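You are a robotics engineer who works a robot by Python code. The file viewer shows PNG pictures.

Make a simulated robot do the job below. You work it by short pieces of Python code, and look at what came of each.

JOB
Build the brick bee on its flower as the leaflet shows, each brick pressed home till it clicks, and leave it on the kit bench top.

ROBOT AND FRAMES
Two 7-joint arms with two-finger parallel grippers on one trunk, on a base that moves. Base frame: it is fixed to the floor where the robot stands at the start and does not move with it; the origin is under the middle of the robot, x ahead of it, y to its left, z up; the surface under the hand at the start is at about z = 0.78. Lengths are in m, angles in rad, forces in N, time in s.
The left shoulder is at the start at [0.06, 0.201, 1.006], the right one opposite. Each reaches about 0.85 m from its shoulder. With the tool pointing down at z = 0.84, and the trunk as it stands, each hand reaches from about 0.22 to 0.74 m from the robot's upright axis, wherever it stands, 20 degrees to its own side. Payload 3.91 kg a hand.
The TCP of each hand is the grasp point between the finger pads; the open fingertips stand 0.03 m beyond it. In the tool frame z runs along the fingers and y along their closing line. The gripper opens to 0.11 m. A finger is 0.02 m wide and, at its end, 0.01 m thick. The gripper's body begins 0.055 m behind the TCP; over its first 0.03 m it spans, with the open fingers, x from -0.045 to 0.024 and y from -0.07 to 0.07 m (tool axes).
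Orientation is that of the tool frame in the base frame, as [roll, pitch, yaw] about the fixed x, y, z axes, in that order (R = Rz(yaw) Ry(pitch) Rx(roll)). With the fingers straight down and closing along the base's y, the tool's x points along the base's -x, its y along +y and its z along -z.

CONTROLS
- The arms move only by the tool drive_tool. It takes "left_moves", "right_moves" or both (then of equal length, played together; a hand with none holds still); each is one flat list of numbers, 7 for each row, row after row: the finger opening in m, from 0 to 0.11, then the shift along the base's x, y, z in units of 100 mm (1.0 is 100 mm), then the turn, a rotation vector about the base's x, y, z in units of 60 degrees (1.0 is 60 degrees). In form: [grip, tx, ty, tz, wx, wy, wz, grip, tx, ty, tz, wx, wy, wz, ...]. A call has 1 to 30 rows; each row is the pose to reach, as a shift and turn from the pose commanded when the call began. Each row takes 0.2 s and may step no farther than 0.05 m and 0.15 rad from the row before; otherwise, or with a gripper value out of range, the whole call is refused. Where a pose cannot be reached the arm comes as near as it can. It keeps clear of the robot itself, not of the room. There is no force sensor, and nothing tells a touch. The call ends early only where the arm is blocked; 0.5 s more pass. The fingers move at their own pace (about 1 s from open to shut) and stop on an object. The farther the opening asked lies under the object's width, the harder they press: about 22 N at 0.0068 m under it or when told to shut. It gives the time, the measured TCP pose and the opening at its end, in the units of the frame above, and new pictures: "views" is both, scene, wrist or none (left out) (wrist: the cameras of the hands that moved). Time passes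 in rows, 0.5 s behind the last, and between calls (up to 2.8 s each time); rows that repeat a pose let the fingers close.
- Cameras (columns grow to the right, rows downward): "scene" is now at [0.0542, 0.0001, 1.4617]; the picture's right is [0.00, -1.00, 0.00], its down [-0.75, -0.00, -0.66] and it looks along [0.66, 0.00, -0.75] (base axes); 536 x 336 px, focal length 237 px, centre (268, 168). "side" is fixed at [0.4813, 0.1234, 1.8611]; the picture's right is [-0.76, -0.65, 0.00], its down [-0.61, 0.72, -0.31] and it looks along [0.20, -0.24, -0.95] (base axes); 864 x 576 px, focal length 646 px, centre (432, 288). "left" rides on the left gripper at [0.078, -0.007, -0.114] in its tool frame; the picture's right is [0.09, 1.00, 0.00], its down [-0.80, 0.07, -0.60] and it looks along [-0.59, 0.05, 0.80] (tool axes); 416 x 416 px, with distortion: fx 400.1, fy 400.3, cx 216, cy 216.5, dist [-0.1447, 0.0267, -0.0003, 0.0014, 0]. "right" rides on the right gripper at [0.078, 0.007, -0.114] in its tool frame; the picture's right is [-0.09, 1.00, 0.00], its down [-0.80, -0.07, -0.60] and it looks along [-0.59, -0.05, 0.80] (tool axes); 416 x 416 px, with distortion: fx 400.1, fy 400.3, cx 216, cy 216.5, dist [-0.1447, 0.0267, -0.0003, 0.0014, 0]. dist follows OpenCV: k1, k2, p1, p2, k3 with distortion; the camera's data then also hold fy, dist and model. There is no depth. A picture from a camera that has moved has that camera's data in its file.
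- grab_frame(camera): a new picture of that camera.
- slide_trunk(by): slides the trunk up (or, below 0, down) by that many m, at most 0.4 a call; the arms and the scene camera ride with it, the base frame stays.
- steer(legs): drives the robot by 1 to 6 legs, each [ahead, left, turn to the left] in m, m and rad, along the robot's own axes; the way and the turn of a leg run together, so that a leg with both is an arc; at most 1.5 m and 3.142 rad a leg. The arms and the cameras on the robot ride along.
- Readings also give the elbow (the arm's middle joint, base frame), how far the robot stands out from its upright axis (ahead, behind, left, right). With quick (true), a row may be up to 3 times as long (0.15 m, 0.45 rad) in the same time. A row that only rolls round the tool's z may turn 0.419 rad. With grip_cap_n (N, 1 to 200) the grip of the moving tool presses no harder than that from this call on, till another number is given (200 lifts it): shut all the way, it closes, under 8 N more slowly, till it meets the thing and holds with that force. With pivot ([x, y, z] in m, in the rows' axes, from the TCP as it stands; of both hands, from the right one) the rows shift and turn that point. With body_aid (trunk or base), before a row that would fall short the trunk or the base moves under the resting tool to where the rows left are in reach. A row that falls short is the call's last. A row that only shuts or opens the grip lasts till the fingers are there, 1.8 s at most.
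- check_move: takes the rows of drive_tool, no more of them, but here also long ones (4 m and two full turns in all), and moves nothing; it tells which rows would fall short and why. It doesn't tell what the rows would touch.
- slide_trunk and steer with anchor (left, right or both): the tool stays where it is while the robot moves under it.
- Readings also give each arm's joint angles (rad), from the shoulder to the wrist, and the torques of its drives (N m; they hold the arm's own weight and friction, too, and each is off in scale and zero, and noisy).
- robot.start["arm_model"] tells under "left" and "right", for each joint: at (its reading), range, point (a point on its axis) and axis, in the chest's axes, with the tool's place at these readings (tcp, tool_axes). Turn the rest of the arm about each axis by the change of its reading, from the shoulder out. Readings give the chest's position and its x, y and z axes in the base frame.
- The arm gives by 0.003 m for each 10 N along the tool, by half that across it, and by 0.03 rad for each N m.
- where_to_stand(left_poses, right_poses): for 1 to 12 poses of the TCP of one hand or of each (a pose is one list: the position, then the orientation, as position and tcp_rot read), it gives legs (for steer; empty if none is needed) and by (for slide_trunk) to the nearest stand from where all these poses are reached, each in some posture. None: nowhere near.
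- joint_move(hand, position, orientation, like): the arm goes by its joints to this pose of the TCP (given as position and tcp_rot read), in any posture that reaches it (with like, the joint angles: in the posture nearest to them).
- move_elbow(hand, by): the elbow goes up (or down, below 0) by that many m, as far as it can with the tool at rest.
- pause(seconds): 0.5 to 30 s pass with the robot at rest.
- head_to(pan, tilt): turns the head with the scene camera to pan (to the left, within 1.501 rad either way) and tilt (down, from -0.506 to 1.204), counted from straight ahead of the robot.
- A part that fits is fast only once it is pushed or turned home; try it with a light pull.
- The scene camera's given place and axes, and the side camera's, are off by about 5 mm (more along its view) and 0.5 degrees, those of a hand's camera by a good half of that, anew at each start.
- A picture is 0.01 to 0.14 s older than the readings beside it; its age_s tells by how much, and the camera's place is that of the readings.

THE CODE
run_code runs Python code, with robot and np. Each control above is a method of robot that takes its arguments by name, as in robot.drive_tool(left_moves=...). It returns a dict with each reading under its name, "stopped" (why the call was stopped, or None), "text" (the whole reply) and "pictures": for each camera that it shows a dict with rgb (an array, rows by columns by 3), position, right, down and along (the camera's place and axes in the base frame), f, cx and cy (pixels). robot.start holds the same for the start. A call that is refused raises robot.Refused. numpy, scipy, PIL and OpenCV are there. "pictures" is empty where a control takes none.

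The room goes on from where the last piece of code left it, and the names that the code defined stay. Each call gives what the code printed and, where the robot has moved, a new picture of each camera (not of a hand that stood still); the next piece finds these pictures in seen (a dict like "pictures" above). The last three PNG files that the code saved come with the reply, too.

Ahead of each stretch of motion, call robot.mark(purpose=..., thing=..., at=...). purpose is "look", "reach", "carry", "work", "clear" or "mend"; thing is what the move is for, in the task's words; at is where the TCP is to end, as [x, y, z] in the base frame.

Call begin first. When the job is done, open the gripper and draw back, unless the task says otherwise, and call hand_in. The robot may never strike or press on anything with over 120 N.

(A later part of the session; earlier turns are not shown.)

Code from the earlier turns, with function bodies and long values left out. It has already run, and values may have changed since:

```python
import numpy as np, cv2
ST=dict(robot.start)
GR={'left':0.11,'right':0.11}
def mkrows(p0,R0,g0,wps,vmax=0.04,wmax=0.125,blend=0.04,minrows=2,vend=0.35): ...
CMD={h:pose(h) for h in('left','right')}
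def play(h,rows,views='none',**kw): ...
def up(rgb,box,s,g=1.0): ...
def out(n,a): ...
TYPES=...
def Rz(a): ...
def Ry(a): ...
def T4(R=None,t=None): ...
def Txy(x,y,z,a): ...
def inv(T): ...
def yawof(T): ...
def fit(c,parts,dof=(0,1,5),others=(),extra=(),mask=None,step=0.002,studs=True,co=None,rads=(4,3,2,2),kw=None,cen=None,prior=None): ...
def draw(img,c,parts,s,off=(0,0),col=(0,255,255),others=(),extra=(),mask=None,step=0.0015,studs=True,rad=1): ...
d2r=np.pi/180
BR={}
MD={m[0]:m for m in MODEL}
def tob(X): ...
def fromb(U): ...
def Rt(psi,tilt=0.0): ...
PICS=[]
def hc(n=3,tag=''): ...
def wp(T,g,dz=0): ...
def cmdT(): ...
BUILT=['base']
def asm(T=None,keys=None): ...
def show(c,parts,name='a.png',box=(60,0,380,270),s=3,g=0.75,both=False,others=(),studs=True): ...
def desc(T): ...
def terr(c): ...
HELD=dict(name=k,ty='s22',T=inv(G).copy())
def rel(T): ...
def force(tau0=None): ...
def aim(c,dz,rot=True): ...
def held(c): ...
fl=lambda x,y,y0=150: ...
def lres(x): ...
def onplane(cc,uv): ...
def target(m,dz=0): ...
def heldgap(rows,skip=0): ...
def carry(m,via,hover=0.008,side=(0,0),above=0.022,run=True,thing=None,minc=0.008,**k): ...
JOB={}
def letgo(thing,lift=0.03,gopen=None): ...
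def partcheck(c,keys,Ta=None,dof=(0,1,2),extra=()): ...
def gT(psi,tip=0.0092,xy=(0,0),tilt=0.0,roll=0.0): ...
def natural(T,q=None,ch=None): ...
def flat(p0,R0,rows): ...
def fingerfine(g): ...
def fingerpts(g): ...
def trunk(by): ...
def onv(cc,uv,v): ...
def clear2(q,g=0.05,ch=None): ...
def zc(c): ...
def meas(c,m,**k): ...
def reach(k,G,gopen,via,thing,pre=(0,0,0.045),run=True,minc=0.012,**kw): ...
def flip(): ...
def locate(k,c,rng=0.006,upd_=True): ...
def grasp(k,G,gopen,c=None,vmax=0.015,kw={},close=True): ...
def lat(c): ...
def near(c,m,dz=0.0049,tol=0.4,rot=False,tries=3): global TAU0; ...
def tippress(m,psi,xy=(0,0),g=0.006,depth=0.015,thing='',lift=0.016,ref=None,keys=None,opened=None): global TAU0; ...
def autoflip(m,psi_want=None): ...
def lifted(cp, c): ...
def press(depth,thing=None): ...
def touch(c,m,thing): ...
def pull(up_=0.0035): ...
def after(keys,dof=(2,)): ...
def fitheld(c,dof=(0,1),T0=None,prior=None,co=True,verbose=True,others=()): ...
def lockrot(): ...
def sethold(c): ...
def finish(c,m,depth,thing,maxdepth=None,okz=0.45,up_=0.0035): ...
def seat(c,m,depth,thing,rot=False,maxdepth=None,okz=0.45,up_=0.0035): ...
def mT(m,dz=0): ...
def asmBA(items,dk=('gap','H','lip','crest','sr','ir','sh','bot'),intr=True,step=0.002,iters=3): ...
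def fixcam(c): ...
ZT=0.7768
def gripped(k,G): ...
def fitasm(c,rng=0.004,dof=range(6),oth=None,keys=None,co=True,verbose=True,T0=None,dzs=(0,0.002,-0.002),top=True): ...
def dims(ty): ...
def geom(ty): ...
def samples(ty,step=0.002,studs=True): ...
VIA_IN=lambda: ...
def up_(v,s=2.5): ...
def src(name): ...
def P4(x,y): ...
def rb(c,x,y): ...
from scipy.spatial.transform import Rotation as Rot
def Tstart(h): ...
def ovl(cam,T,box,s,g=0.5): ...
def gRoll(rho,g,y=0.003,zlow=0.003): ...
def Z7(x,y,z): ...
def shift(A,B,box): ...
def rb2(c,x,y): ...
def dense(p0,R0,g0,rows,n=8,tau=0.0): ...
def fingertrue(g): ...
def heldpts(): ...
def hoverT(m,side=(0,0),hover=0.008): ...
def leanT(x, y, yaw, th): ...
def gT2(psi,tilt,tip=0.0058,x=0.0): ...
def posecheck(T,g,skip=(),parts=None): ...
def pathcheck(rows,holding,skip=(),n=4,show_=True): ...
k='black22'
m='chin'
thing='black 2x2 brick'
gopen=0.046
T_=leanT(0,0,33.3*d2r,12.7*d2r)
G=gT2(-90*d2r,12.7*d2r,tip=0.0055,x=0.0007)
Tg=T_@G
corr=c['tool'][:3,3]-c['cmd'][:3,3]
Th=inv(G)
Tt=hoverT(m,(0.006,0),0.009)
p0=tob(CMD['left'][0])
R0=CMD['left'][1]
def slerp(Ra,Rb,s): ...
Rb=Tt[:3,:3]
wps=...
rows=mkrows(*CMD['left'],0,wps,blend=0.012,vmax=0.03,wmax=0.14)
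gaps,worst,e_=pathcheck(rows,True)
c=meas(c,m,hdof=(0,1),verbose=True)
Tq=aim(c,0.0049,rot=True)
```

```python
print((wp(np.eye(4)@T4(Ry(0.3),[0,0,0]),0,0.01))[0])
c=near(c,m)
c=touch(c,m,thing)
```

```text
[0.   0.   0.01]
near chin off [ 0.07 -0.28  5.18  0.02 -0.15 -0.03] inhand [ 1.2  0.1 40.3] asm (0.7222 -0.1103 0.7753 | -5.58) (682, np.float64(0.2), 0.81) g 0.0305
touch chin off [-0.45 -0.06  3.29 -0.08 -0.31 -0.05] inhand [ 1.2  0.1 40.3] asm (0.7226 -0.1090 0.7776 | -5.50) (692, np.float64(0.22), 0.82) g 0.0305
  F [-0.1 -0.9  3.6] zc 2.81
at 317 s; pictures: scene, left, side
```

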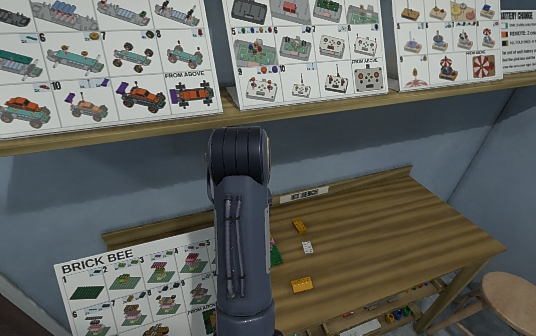

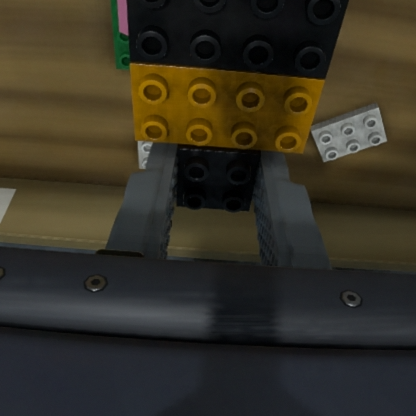

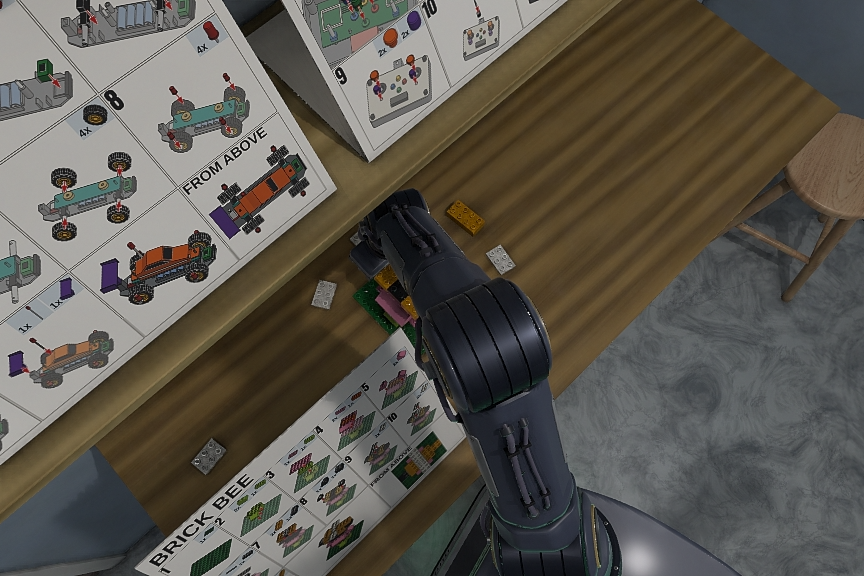

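```python
c=press(0.006,thing)
box=(150,115,285,225)
a1=up(JOB['touch']['rgb'],box,6,0.5); a2=up(c['rgb'],box,6,0.5); b2=a2.copy()
draw(b2,c,[(MD[x][1],c['Ta']@mT(MD[x])) for x in ['y2','chin','k1']],6,box[:2],mask=c.get('mask'),step=0.0015,studs=True,rad=0.9)
out('a.png',np.hstack([a1,a2])); out('b.png',b2)
```

```text
press chin off [-0.53 -0.06  0.7  -0.06 -0.36 -0.01] inhand [ 1.3  0.1 40.3] asm (0.7237 -0.1106 0.7766 | -5.61) (680, np.float64(0.2), 0.78) g 0.0305
  zc 0.13  tool over seat 40.26
  depth 0.006 F [-1.6 -0.4 14.8] travel since touch 2.59
at 318 s; pictures: scene, side, a.png, b.png
```

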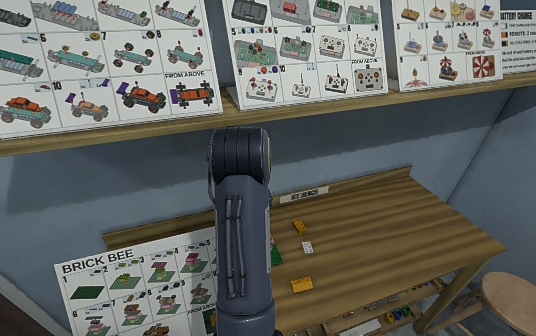

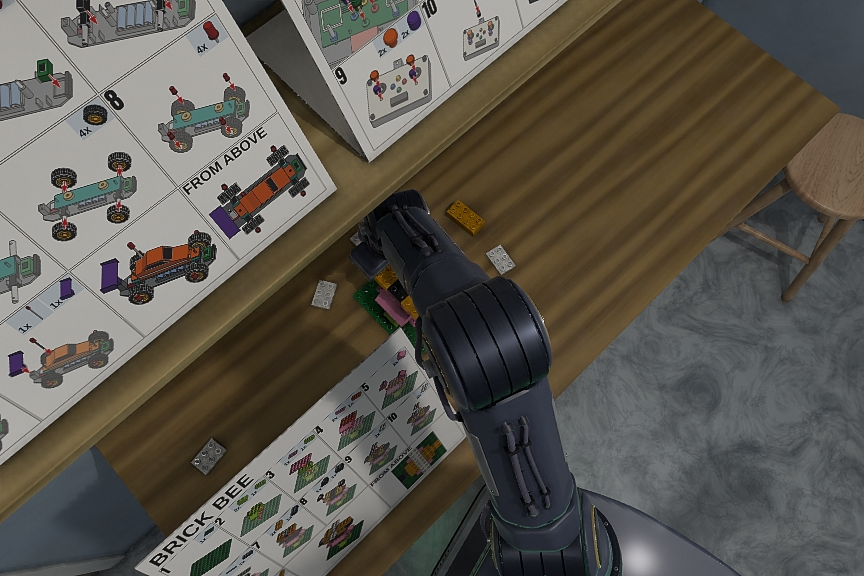

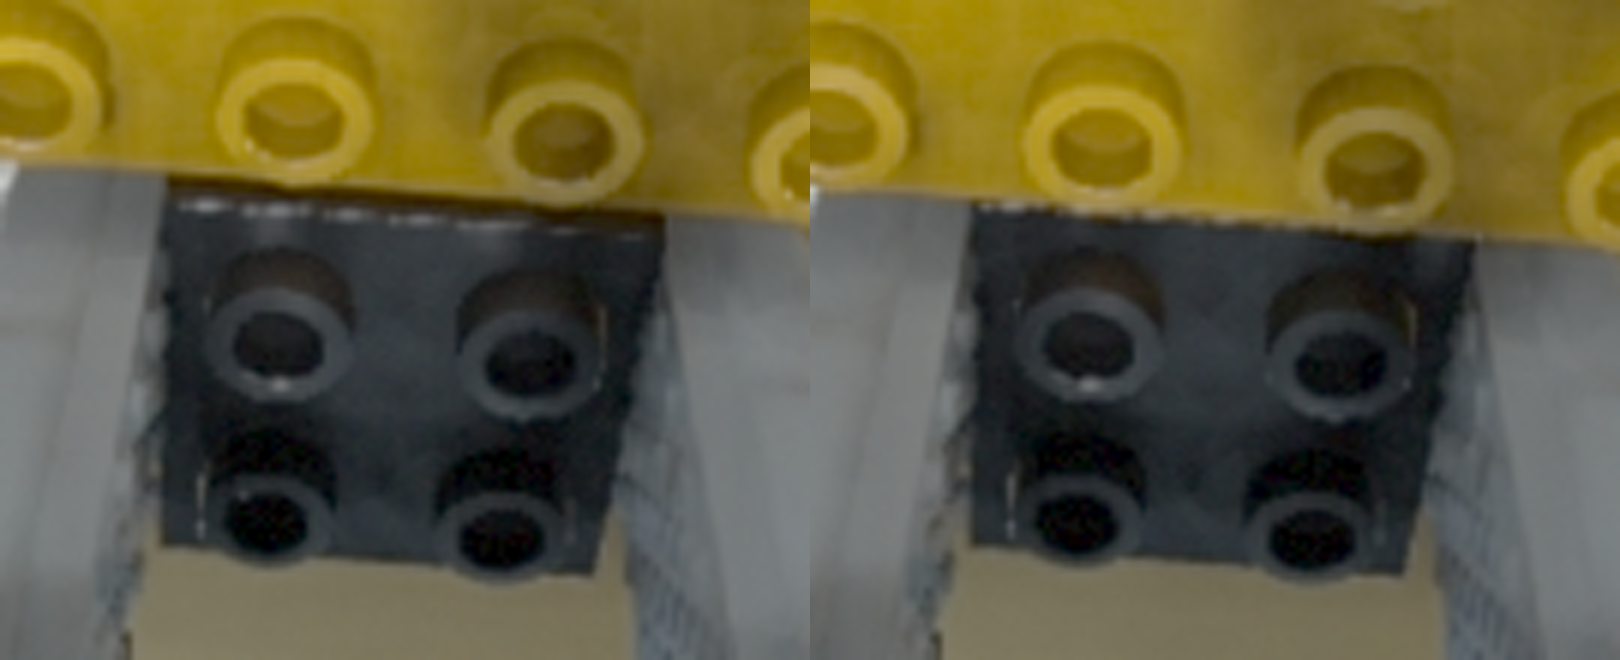

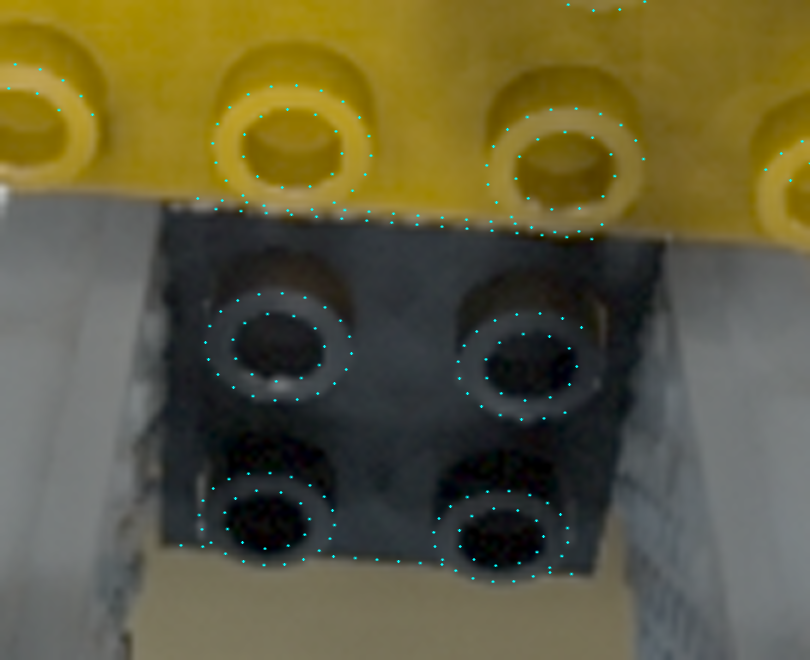

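```python
c=pull(0.0022)
if JOB['held']:
    print(posecheck(T4(None,[0,0,0.032])@JOB['Trel'],0.046))
    letgo(thing,lift=0.032,gopen=0.046)
    r_=after(['chin','y2'],dof=(0,1,2))
```

```text
pull chin off [-0.42 -0.11  0.68  0.01  0.13 -0.17] inhand [ 1.3  0.1 40.3] asm (0.7222 -0.1096 0.7773 | -5.42) (680, np.float64(0.21), 0.8) g 0.0305
  zc 0.22  tool over seat 40.29
  hand rose over the bench [-0.3  0.9  0.7] 0.98 holds
('W -6 e0.000 q7 0.51', {}, 'hand 96 finger 13.5 tipz 133.0')
asm (0.7230 -0.1099 0.7761 | -5.38) tilt [-0.17 -0.23] n 333 rms 0.21 inl 0.57 sd [0.14 0.06 0.16 0.07 0.16 0.13]
  top refit None
   chin [-1.04 -0.13  0.36  0.    0.    0.  ] n 309 rms 0.23 inl 0.89 [0.19 0.03 0.25]
   y2 [-0.08  0.55  0.03  0.    0.    0.  ] n 575 rms 0.20 inl 0.85 [0.06 0.02 0.11]
   chin [-0.84 -0.57  0.37 -1.33 -0.6  -0.28] n 312 rms 0.20 inl 0.89 [0.23 0.1  0.23 0.54 0.43 0.24]
   y2 [-0.14  0.54  0.01  0.    0.17 -0.05] n 574 rms 0.21 inl 0.85 [0.12 0.08 0.14 0.4  0.3  0.2 ]
at 320 s; pictures: scene, left, side
```

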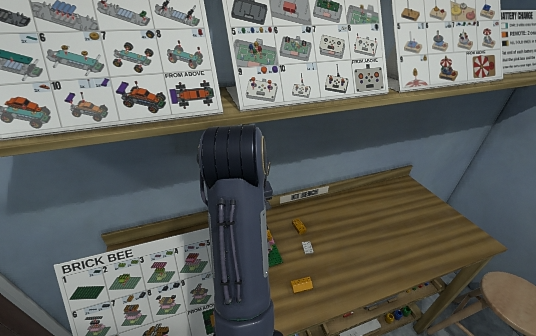

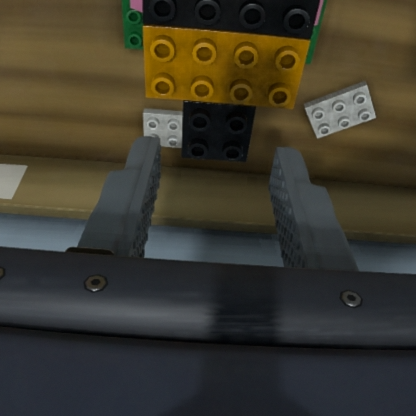

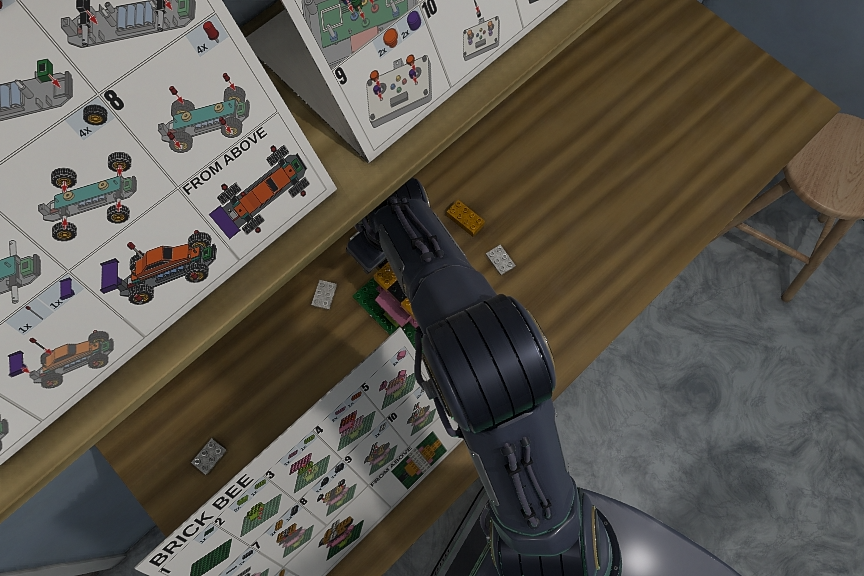

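```python
def levels(keys,n=6,c=None):
    c=c or hc(n,'levels'); Ta=fitasm(c,verbose=True,oth=[]); c['Ta']=Ta
    for kw_ in ([1,0.5,0,0],[0,0,1,1]):
        o=[]
        for key in keys:
            T=Ta@mT(MD[key]); oth=asm(Ta,[x for x in BUILT if x!=key])
            Dm,s_=fit(c,[(MD[key][1],T)],dof=(2,),mask=c['mask'],others=oth,step=0.0008,rads=(2,1.5,1.5),kw=kw_)
            o.append('%s %.2f (%d)'%(key,s_['v'][2]*1e3,s_['n']))
        print('edges' if kw_[0] else 'studs',o)
    return c
c=levels(['chin','y2','k1'])
V=geom('p23')[0]; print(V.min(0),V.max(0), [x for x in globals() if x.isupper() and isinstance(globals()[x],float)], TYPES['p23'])
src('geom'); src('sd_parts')
```

```text
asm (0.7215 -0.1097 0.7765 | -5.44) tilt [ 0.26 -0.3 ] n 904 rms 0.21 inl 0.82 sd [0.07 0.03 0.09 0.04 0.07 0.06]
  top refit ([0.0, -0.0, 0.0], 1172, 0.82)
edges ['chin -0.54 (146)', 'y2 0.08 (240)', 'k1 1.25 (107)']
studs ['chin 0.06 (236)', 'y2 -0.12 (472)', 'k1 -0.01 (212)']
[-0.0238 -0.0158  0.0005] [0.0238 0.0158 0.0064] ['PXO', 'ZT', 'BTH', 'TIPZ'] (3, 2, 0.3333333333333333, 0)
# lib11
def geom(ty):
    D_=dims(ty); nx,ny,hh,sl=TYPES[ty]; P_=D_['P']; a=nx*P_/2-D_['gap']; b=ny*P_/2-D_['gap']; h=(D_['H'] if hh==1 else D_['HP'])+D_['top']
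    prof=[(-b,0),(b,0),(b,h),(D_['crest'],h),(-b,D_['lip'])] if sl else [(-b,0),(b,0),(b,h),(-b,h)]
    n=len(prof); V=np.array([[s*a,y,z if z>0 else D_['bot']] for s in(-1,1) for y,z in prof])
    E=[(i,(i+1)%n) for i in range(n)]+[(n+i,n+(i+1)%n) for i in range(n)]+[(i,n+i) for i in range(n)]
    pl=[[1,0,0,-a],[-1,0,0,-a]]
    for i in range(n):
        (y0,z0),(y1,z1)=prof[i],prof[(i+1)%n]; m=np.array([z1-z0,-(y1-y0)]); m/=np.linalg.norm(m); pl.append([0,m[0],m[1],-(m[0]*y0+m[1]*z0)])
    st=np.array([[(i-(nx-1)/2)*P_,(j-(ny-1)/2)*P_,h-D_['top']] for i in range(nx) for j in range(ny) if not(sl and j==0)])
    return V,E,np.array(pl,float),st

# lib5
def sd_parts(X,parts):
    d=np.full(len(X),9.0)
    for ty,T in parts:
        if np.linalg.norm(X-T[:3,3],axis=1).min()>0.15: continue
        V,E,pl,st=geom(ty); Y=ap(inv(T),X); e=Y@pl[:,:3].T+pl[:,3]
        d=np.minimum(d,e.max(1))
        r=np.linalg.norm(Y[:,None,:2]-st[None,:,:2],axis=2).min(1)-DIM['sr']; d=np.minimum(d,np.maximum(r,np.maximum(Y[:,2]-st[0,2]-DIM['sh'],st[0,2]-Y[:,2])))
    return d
at 320 s; pictures: none, as the robot has not moved
```

```python
BR['green'][1]=Txy(c['Ta'][0,3],c['Ta'][1,3],ZT,yawof(c['Ta']))
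def travel(wps,holding,purpose,thing,at,ming=0.008,mina=0.011,run=True,skip=(),ends=(0,0),**k):
    kk=dict(blend=0.012,vmax=0.035,wmax=0.14); kk.update(k)
    rows=mkrows(*CMD['left'],0 if holding else GR['left'],wps,**kk)
    gaps,worst,e_=pathcheck(rows,holding,skip)
    gg=gaps[ends[0]:len(gaps)-3-ends[1]] if ends[1] else gaps[ends[0]:]
    if not run or gg.min()<ming or gaps.min()<0.0015 or min(v[0] for v in worst.values())<mina or e_>0.002: print('NOT RUN'); return False
    robot.mark(purpose=purpose,thing=thing,at=[float(x) for x in at]); r=play('left',rows)
    if r['stopped']: print('STOPPED',r['stopped'])
    return True
k='white_mid'; m='w2'; thing='first white 2x3 plate (wing)'; gopen=0.031
G=T4(Rt(np.pi),[-0.008,0,0.0402]); Tg=BR[k][1]@G; print(tob(Tg[:3,3]),posecheck(Tg,gopen,[k]))
Tpre=T4(None,[0,0,0.03])@Tg; R0=CMD['left'][1]; Rb=Tg[:3,:3]; p0=tob(CMD['left'][0]); print(p0)
wps=[(fromb([0.362,-0.022,0.942]),slerp(R0,Rb,0.3),0.04),(fromb([0.395,0.012,0.905]),slerp(R0,Rb,0.75),gopen),wp(Tpre,gopen)]
if travel(wps,False,'reach',thing,Tg[:3,3]):
    c=hc(3,'pre '+k); print(terr(c)); locate(k,c)
    show(c,[tuple(BR[k])],'a.png',box=(130,20,310,200),s=4.5,g=0.8,both=True)
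```

```text
[0.4057 0.014  0.817 ] ('W -64 e0.000 q7 -0.91', {'shelf': (28, 'upper'), 'wall': (24, 'hand')}, 'hand 22 finger 18.0 tipz 6.8')
[ 0.3433 -0.078   0.9446]
rows 9 ikerr 0.0000 lim 0.96 q [ 1.1   0.59 -0.2   1.36  0.    0.87 -0.92]
 gaps [13, 11, 9, 6, 10, 19, 24, 31, 26, 26, 26, 26]
 arm {'model': (0.0198, 'hand', -1), 'leaflet': (0.022, 'hand', 2), 'shelf': (0.0164, 'fore1', 5), 'wall': (0.0241, 'hand', 11)}
NOT RUN
at 320 s; pictures: none, as the robot has not moved
```

```python
wps=[(fromb([0.355,-0.012,0.946]),slerp(R0,Rb,0.25),0.04),(fromb([0.39,0.016,0.912]),slerp(R0,Rb,0.7),gopen),wp(Tpre,gopen)]
if travel(wps,False,'reach',thing,Tg[:3,3],ming=0.009):
    c=hc(3,'pre '+k); print(terr(c)); locate(k,c)
    show(c,[tuple(BR[k])],'a.png',box=(130,20,310,200),s=4.5,g=0.8,both=True)
```

```text
rows 9 ikerr 0.0000 lim 0.95 q [ 1.09  0.59 -0.21  1.36  0.01  0.87 -0.93]
 gaps [13, 14, 12, 11, 16, 21, 28, 34, 26, 26, 26, 26]
 arm {'model': (0.0204, 'hand', -1), 'leaflet': (0.0164, 'hand', 1), 'shelf': (0.0166, 'fore1', 5), 'wall': (0.0241, 'hand', 11)}
(array([ 1. , -0. , -0.9]), array([-0.15,  0.03,  0.06]))
white_mid moved [0.7 0.1] 0.2 (0.8479 -0.0248 0.7768 | 116.41) n 343 rms 0.25 inl 0.90 | z free (0.8478 -0.0245 0.7775 | 116.40) 0.20 0.92 sdz 0.15
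at 323 s; pictures: scene, left, side, a.png
```

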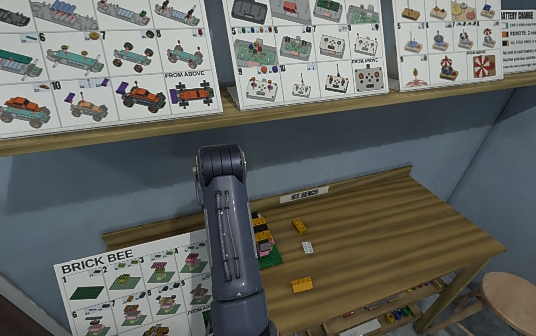

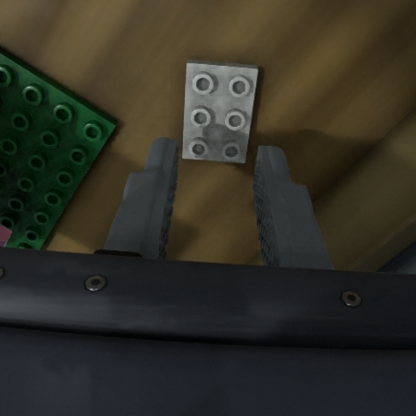

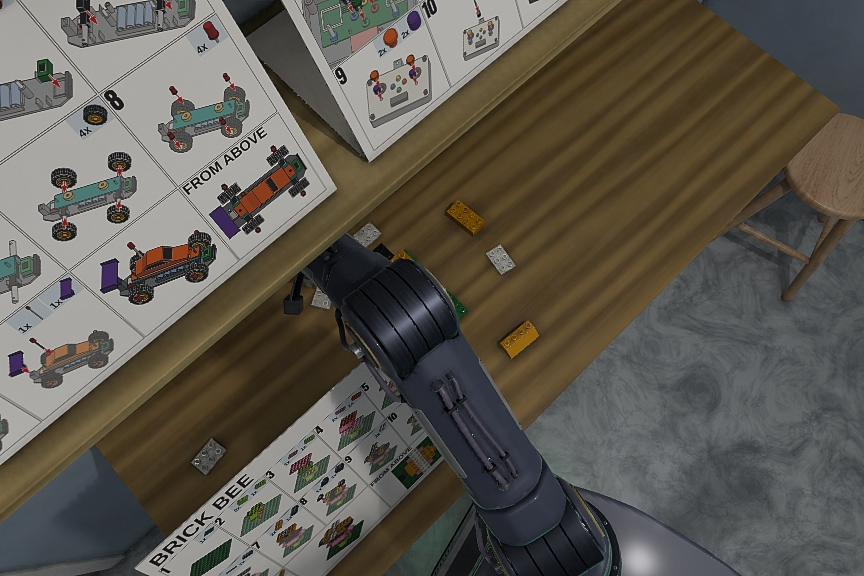

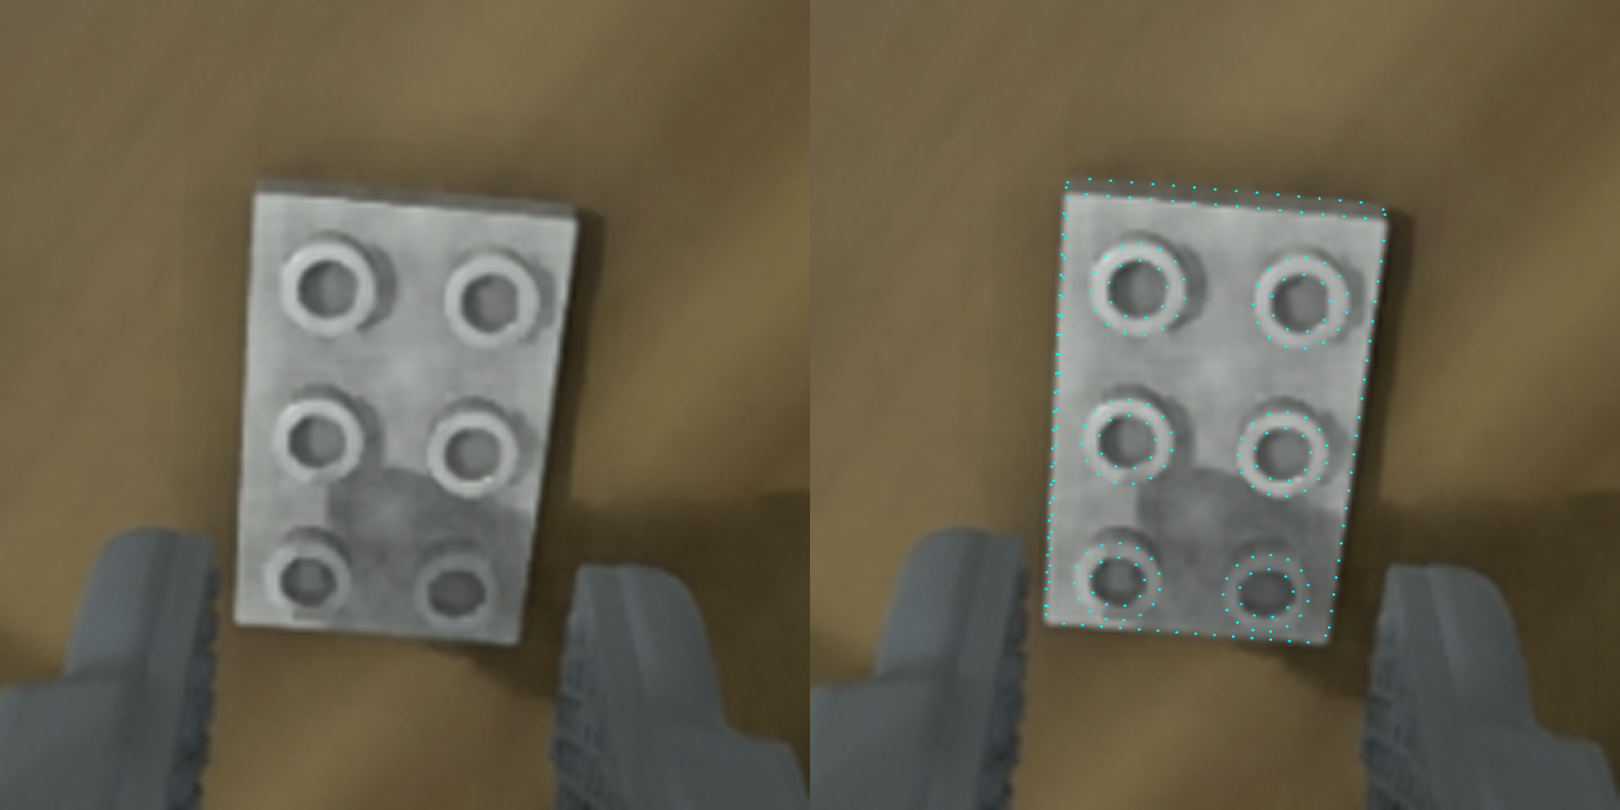

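```python
TAU0=np.array(ST['left_joint torques'])
c=grasp(k,G,gopen,c=c,vmax=0.012,close=False)
print('F',force().round(1),'width',ST['left_gripper_width'],terr(c))
T1,T2,s2=c['loc_'+k]; print('z fixed',rel(inv(c['tool'])@T1@G),' z free',rel(inv(c['tool'])@T2@G))
show(c,[('p23',T2)],'a.png',box=(140,80,300,240),s=5,g=0.8,both=True)
```

```text
white_mid moved [ 0.6 -0.1] 0.0 (0.8485 -0.0249 0.7768 | 116.42) n 281 rms 0.21 inl 0.95 | z free (0.8484 -0.0248 0.7771 | 116.39) 0.18 0.94 sdz 0.11
in tool [ 7.1653  0.2986 41.3523] planned [ 8.  -0.  40.2]
F [-0.1  0.4  0.6] width 0.0315 (array([ 1. ,  0.4, -0.1]), array([0.01, 0.05, 0.  ]))
z fixed [-0.94  0.29  1.45 -0.04 -0.03 -0.01]  z free [-0.81  0.27  1.15 -0.04 -0.03  0.02]
at 324 s; pictures: scene, left, side, a.png
```

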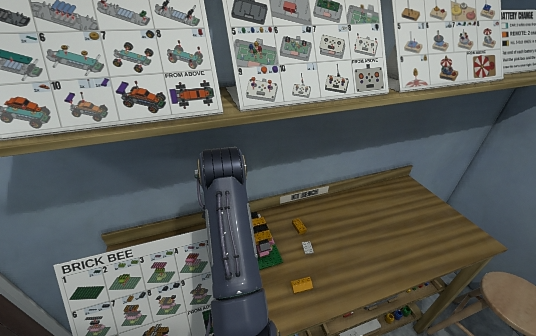

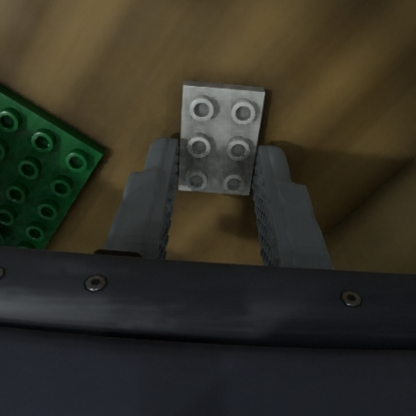

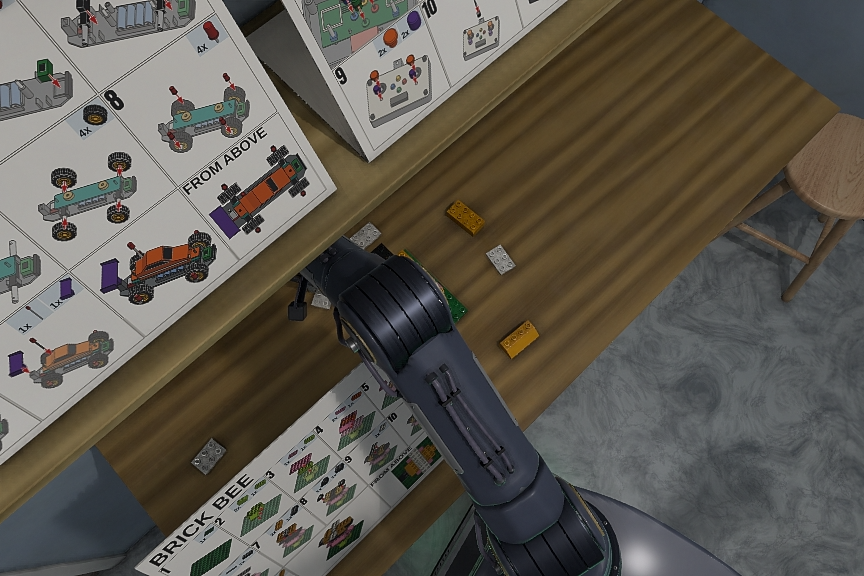

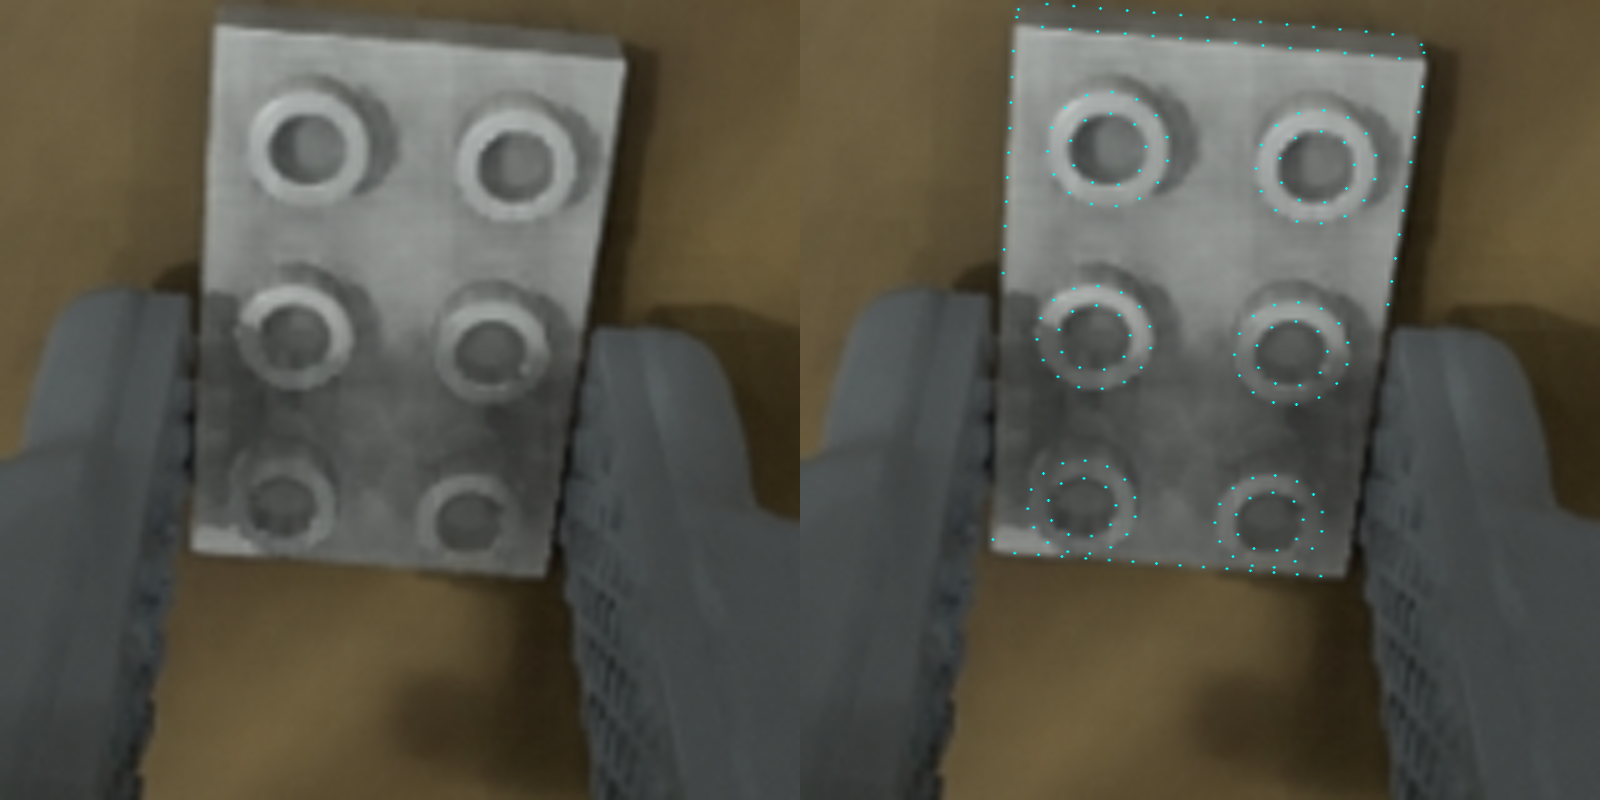

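```python
def studgrip(k,G,c,gmid):
    T1,T2,s2=c['loc_'+k]; d=0.5*(inv(c['tool'])@T1@G)[:3,3]+0.5*(inv(c['tool'])@T2@G)[:3,3]; print('correction',(d*1e3).round(2))
    Tc=cmdT(); Tn_=Tc@T4(None,d)
    rows=[(Tn_[:3,3],Tn_[:3,:3],gmid),(Tn_[:3,3],Tn_[:3,:3],gmid)] if (abs(d[2])>0.0005 or abs(d[0])>0.0009) else []
    Tf=Tn_ if rows else Tc
    r=play('left',rows+[(Tf[:3,3],Tf[:3,:3],0.0)]); return gripped(k,G)
c=studgrip(k,G,c,0.0278); cgr=PICS[-1]
print('F',force().round(1))
show(c,[('p23',c['tool']@HELD['T'])],'a.png',box=(140,70,300,230),s=5,g=0.8,both=True)
```

```text
correction [-0.87  0.28  1.3 ]
width 0.0247 terr (array([-0.3,  0.4, -0.7]), array([ 0.08,  0.18, -0.07]))
planned [ 8.  -0.  40.2] seen [ 8.27  0.04 39.91] rms 0.19 inl 0.95 [0.06 0.03 0.13 0.15] table z 0.7766
held [ 8.19  0.13 40.04] rot [-0.51 -0.2  -0.12] n 395 rms 0.18 inl 0.95 sd [0.08 0.06 0.15 0.57 0.28 0.2 ]
F [ 0.3 -0.2  0.2]
at 325 s; pictures: scene, left, side, a.png
```

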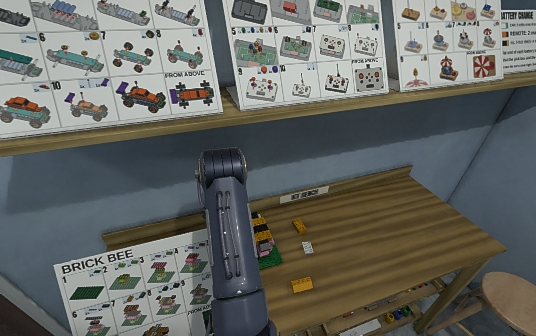

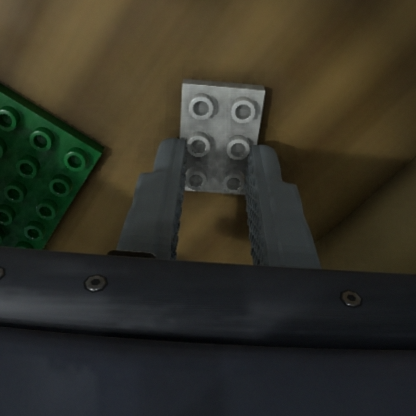

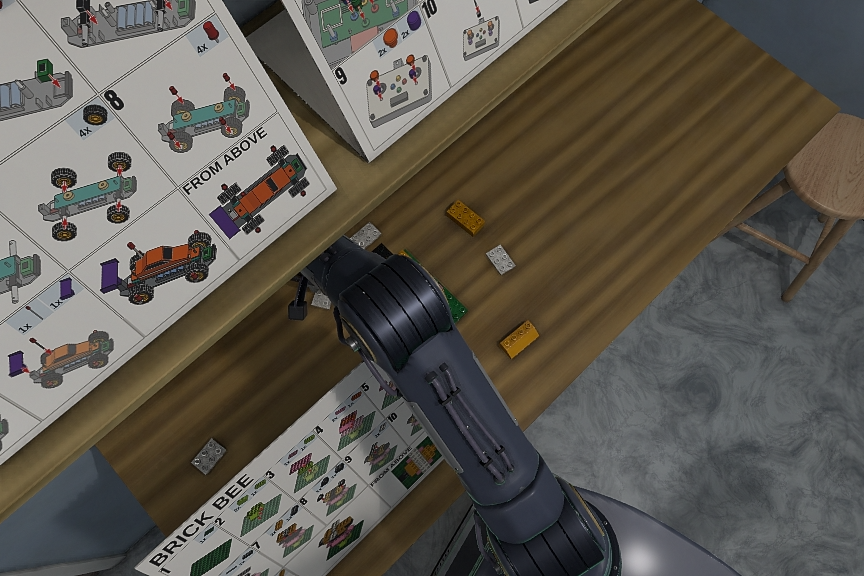

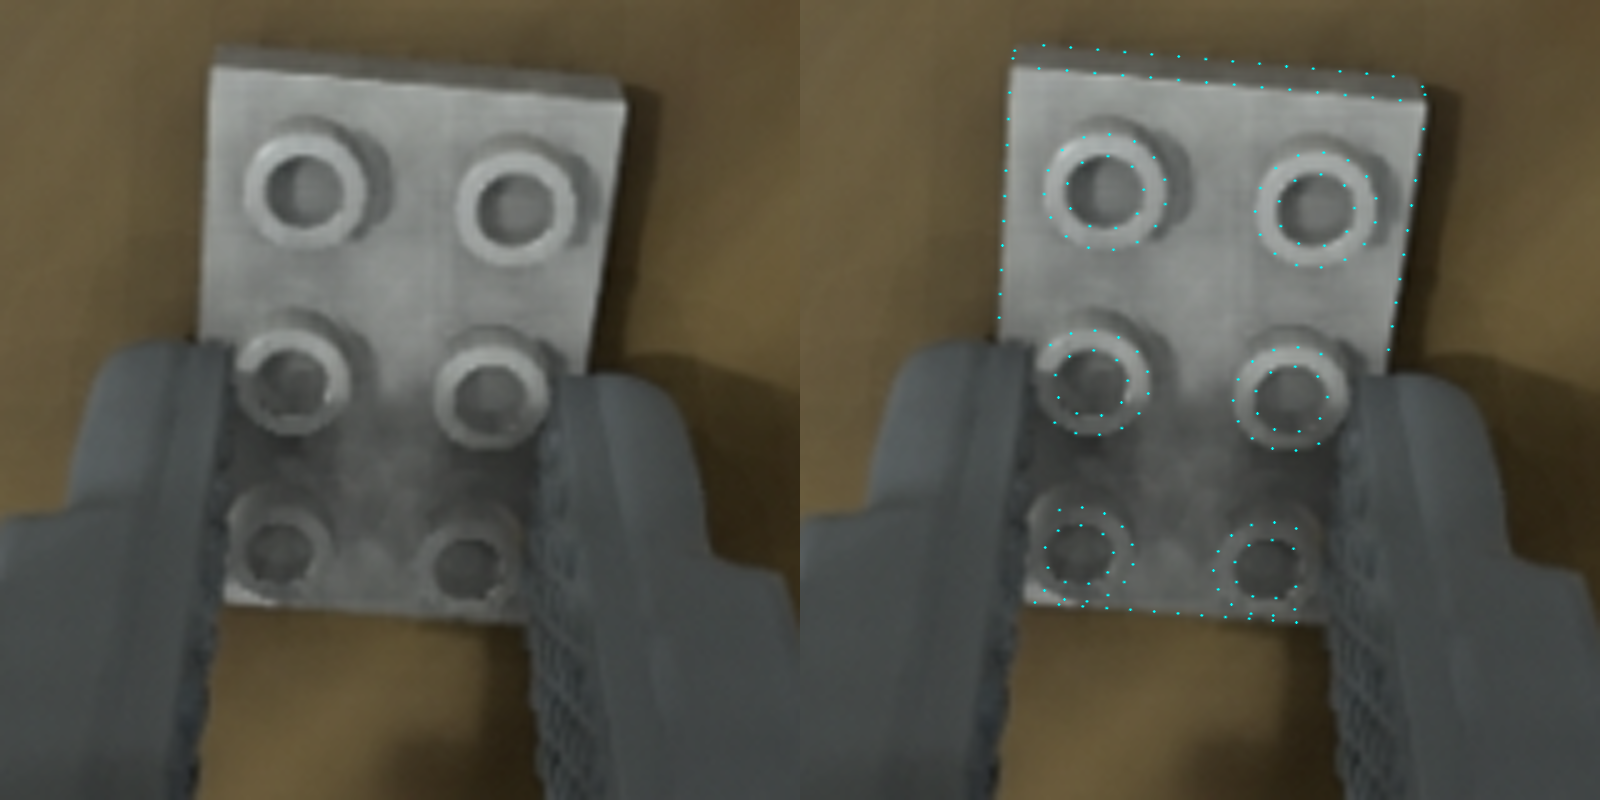

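```python
Tt=hoverT(m,(0,0),0.009); print(tob(Tt[:3,3]),posecheck(Tt,0.025))
p0=tob(CMD['left'][0]); R0=CMD['left'][1]; Rb=Tt[:3,:3]
wps=[(fromb(p0+[-0.004,0.002,0.04]),slerp(R0,Rb,0.1),0),(fromb([0.37,0.022,0.915]),slerp(R0,Rb,0.55),0),(fromb([0.322,-0.005,0.948]),slerp(R0,Rb,0.95),0),wp(Tt,0,0.007),wp(Tt,0)]
if travel(wps,True,'carry',thing,target(m)[:3,3],ming=0.008,ends=(1,1)):
    c=hc(3,'hover '+m); c=meas(c,m,hdof=(0,1,2,5),verbose=True); fitheld(c,dof=range(6))
    show(c,asm(c['Ta'])+[('p23',c['Tb'])],'a.png',box=(80,0,360,270),s=3,g=0.75,both=True)
```

```text
[ 0.2858 -0.0621  0.9409] ('W -95 e0.000 q7 -1.08', {}, 'hand 100 finger 11.2 tipz 130.7')
rows 9 ikerr 0.0000 lim 0.89 q [ 0.87  0.2  -0.1   1.76 -0.23  0.9  -1.07]
 gaps [19, 19, 24, 38, 34, 19, 11, 8, 5, 5, 5, 5]
 arm {'model': (0.0216, 'hand', -1), 'leaflet': (0.0314, 'hand', 6), 'shelf': (0.0176, 'fore1', 3), 'wall': (0.0241, 'hand', 0)}
NOT RUN
at 325 s; pictures: none, as the robot has not moved
```

```python
if travel(wps,True,'carry',thing,target(m)[:3,3],ming=0.008,ends=(1,2)):
    c=hc(3,'hover '+m); c=meas(c,m,hdof=(0,1,2,5),verbose=True); fitheld(c,dof=range(6))
    show(c,asm(c['Ta'])+[('p23',c['Tb'])],'a.png',box=(80,0,360,270),s=3,g=0.75,both=True)
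```

```text
rows 9 ikerr 0.0000 lim 0.89 q [ 0.87  0.2  -0.1   1.76 -0.23  0.9  -1.07]
 gaps [19, 19, 24, 38, 34, 19, 11, 8, 5, 5, 5, 5]
 arm {'model': (0.0216, 'hand', -1), 'leaflet': (0.0314, 'hand', 6), 'shelf': (0.0176, 'fore1', 3), 'wall': (0.0241, 'hand', 0)}
asm (0.7229 -0.1092 0.7772 | -5.58) tilt [-0.08 -0.47] n 2300 rms 0.25 inl 0.81 sd [0.02 0.02 0.06 0.04 0.04 0.04]
  top refit ([0.02, 0.0, -0.02], 1797, 0.81)
held [ 8.47  0.01 39.37] rot [ 0.    0.   -0.06] n 395 rms 0.21 inl 0.86 sd [0.07 0.03 0.14 0.18]
hover w2 off [ 0.93 -0.02  9.66  0.19  0.19  0.26] inhand [ 8.5  0.  39.4] asm (0.7230 -0.1092 0.7772 | -5.59) (2300, np.float64(0.25), 0.81) g 0.0247
held [ 8.41  0.04 39.48] rot [-0.12 -0.18 -0.12] n 395 rms 0.21 inl 0.86 sd [0.09 0.07 0.17 0.68 0.31 0.24]
at 328 s; pictures: scene, left, side, a.png
```

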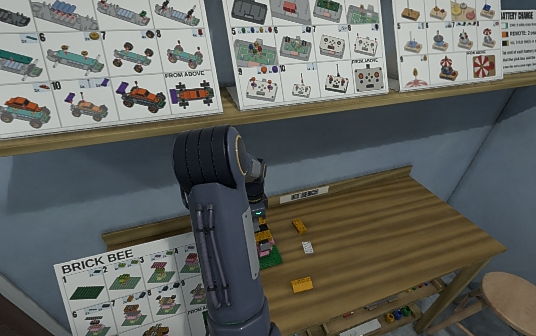

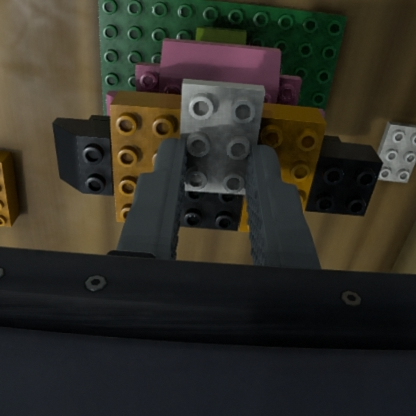

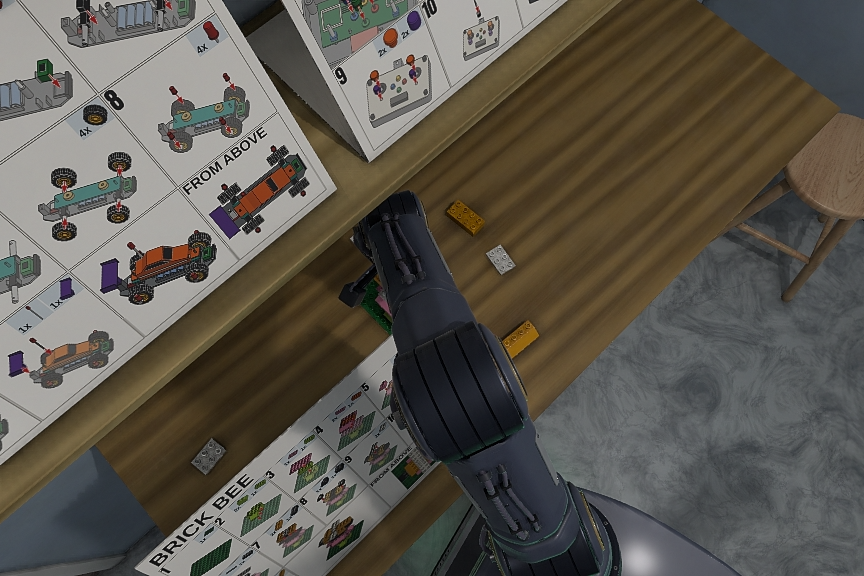

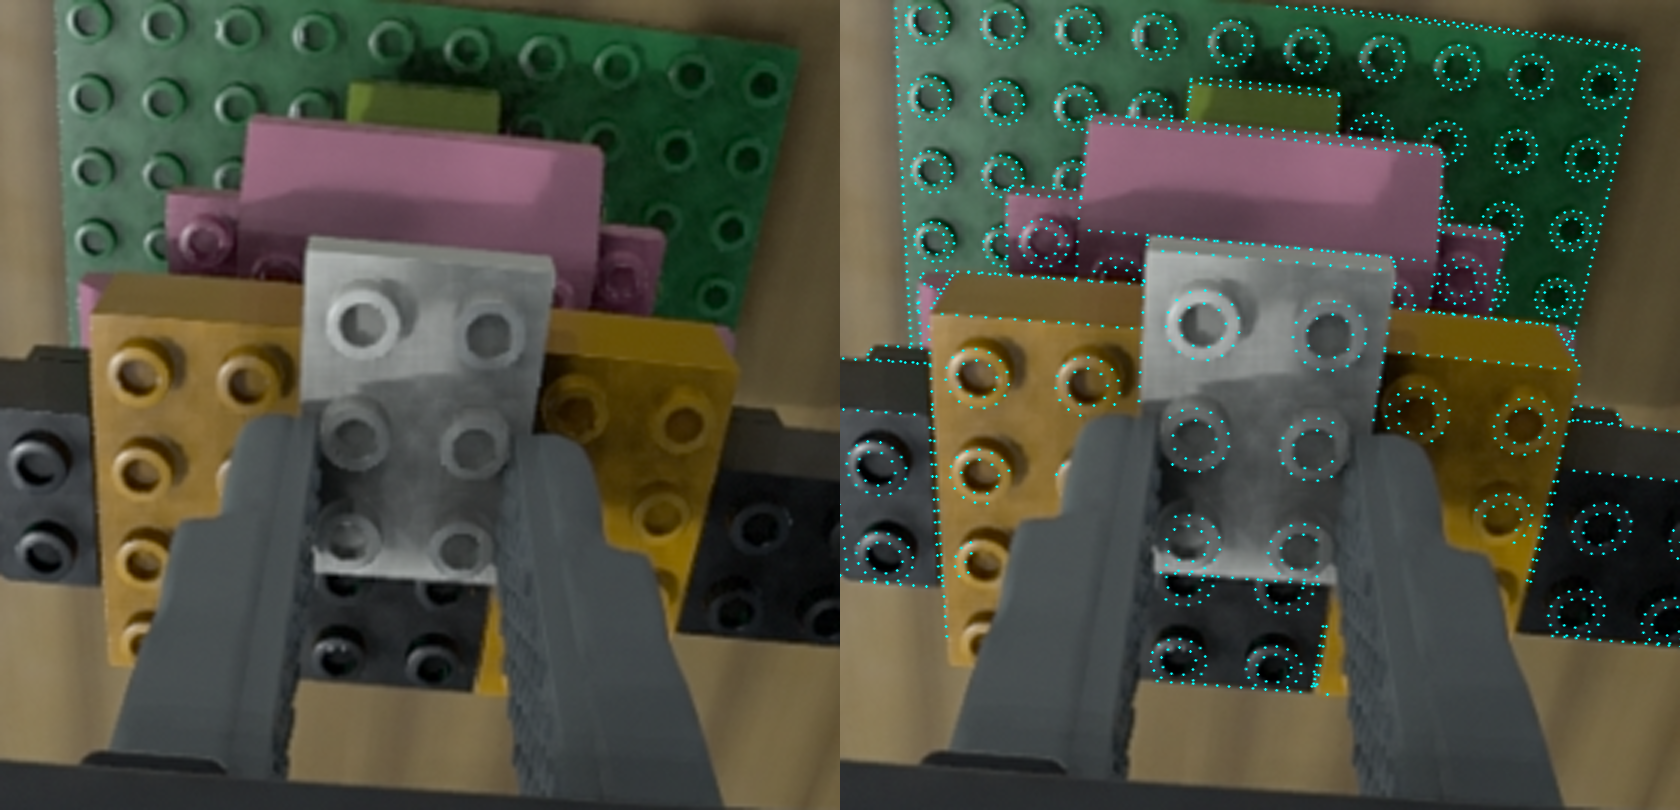

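```python
Th=HELD['T'].copy(); Th[2,3]=0.0398; Th[0,3]=0.0083; HELD['T']=Th; HELD['zs']=[0.0398]*2; HELD['lock']=False
c=meas(c,m)
c=near(c,m)
c=touch(c,m,thing)
if lat(c)<0.6 and c['off'][2,3]<0.0037:
    c,ok=finish(c,m,0.0072,thing,maxdepth=0.0085,okz=0.5,up_=0.003); print(ok)
```

```text
hover w2 off [ 0.75 -0.02  9.23  0.19  0.19  0.23] inhand [ 8.3  0.  39.8] asm (0.7230 -0.1092 0.7772 | -5.59) (2300, np.float64(0.25), 0.81) g 0.0247
near w2 off [0.23 0.38 4.51 0.24 0.16 0.31] inhand [ 8.3  0.  39.8] asm (0.7231 -0.1084 0.7761 | -5.57) (2276, np.float64(0.25), 0.81) g 0.0247
touch w2 off [-0.01  0.05  3.24  0.22  0.13 -0.23] inhand [ 8.3  0.  39.8] asm (0.7240 -0.1091 0.7770 | -5.58) (2278, np.float64(0.26), 0.81) g 0.0247
  F [-0.5 -0.7  5. ] zc 3.24
Traceback (most recent call last):
  File "code173", line 5, in <module>
    if lat(c)<0.6 and c['off'][2,3]<0.0037:
       ~~~^^^
TypeError: tuple indices must be integers or slices, not str
at 329 s; pictures: scene, left, side
```

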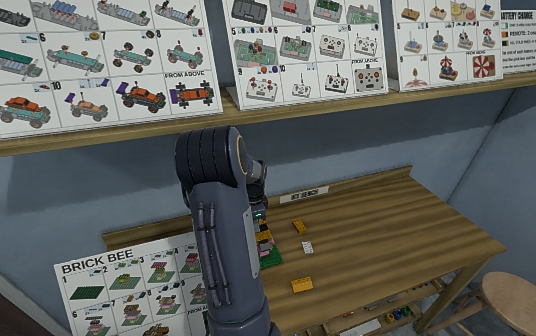

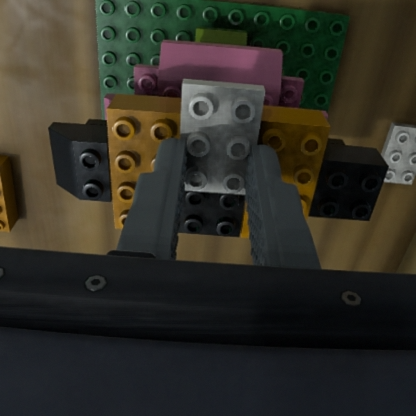

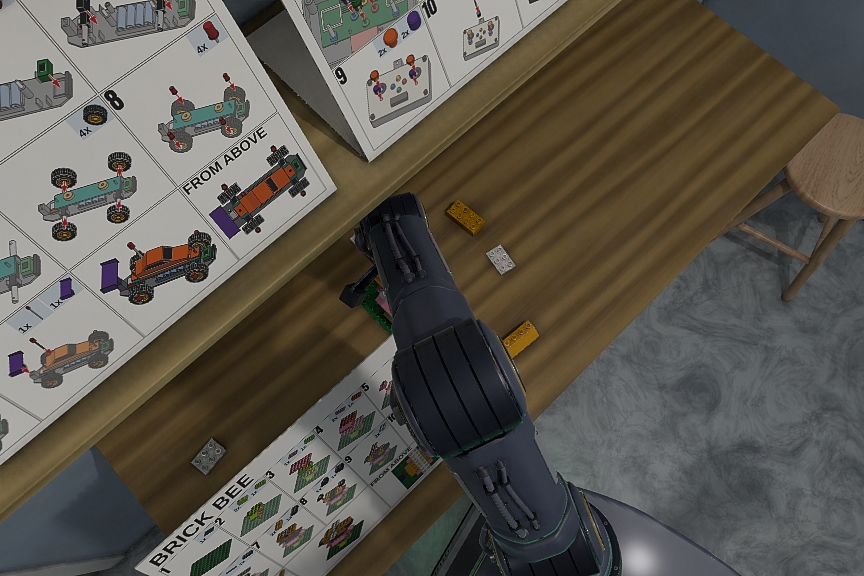

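```python
c=c[0]
c,ok=finish(c,m,0.0072,thing,maxdepth=0.0085,okz=0.5,up_=0.003); print(ok)
```

```text
press w2 off [-0.01  0.06 -0.1   0.05  0.18 -0.31] inhand [ 8.3  0.  39.8] asm (0.7236 -0.1088 0.7760 | -5.48) (2285, np.float64(0.26), 0.83) g 0.0247
  zc -0.09  tool over seat 39.73
  depth 0.0072 F [-0.7 -0.  15.2] travel since touch 3.34
pull w2 off [-0.02  0.08 -0.07  0.09  0.16 -0.27] inhand [ 8.3  0.  39.8] asm (0.7229 -0.1080 0.7792 | -5.60) (2284, np.float64(0.26), 0.83) g 0.0247
  zc -0.04  tool over seat 39.75
  hand rose over the bench [-0.8  0.7  1.6] 0.98 holds
True
at 331 s; pictures: scene, side
```

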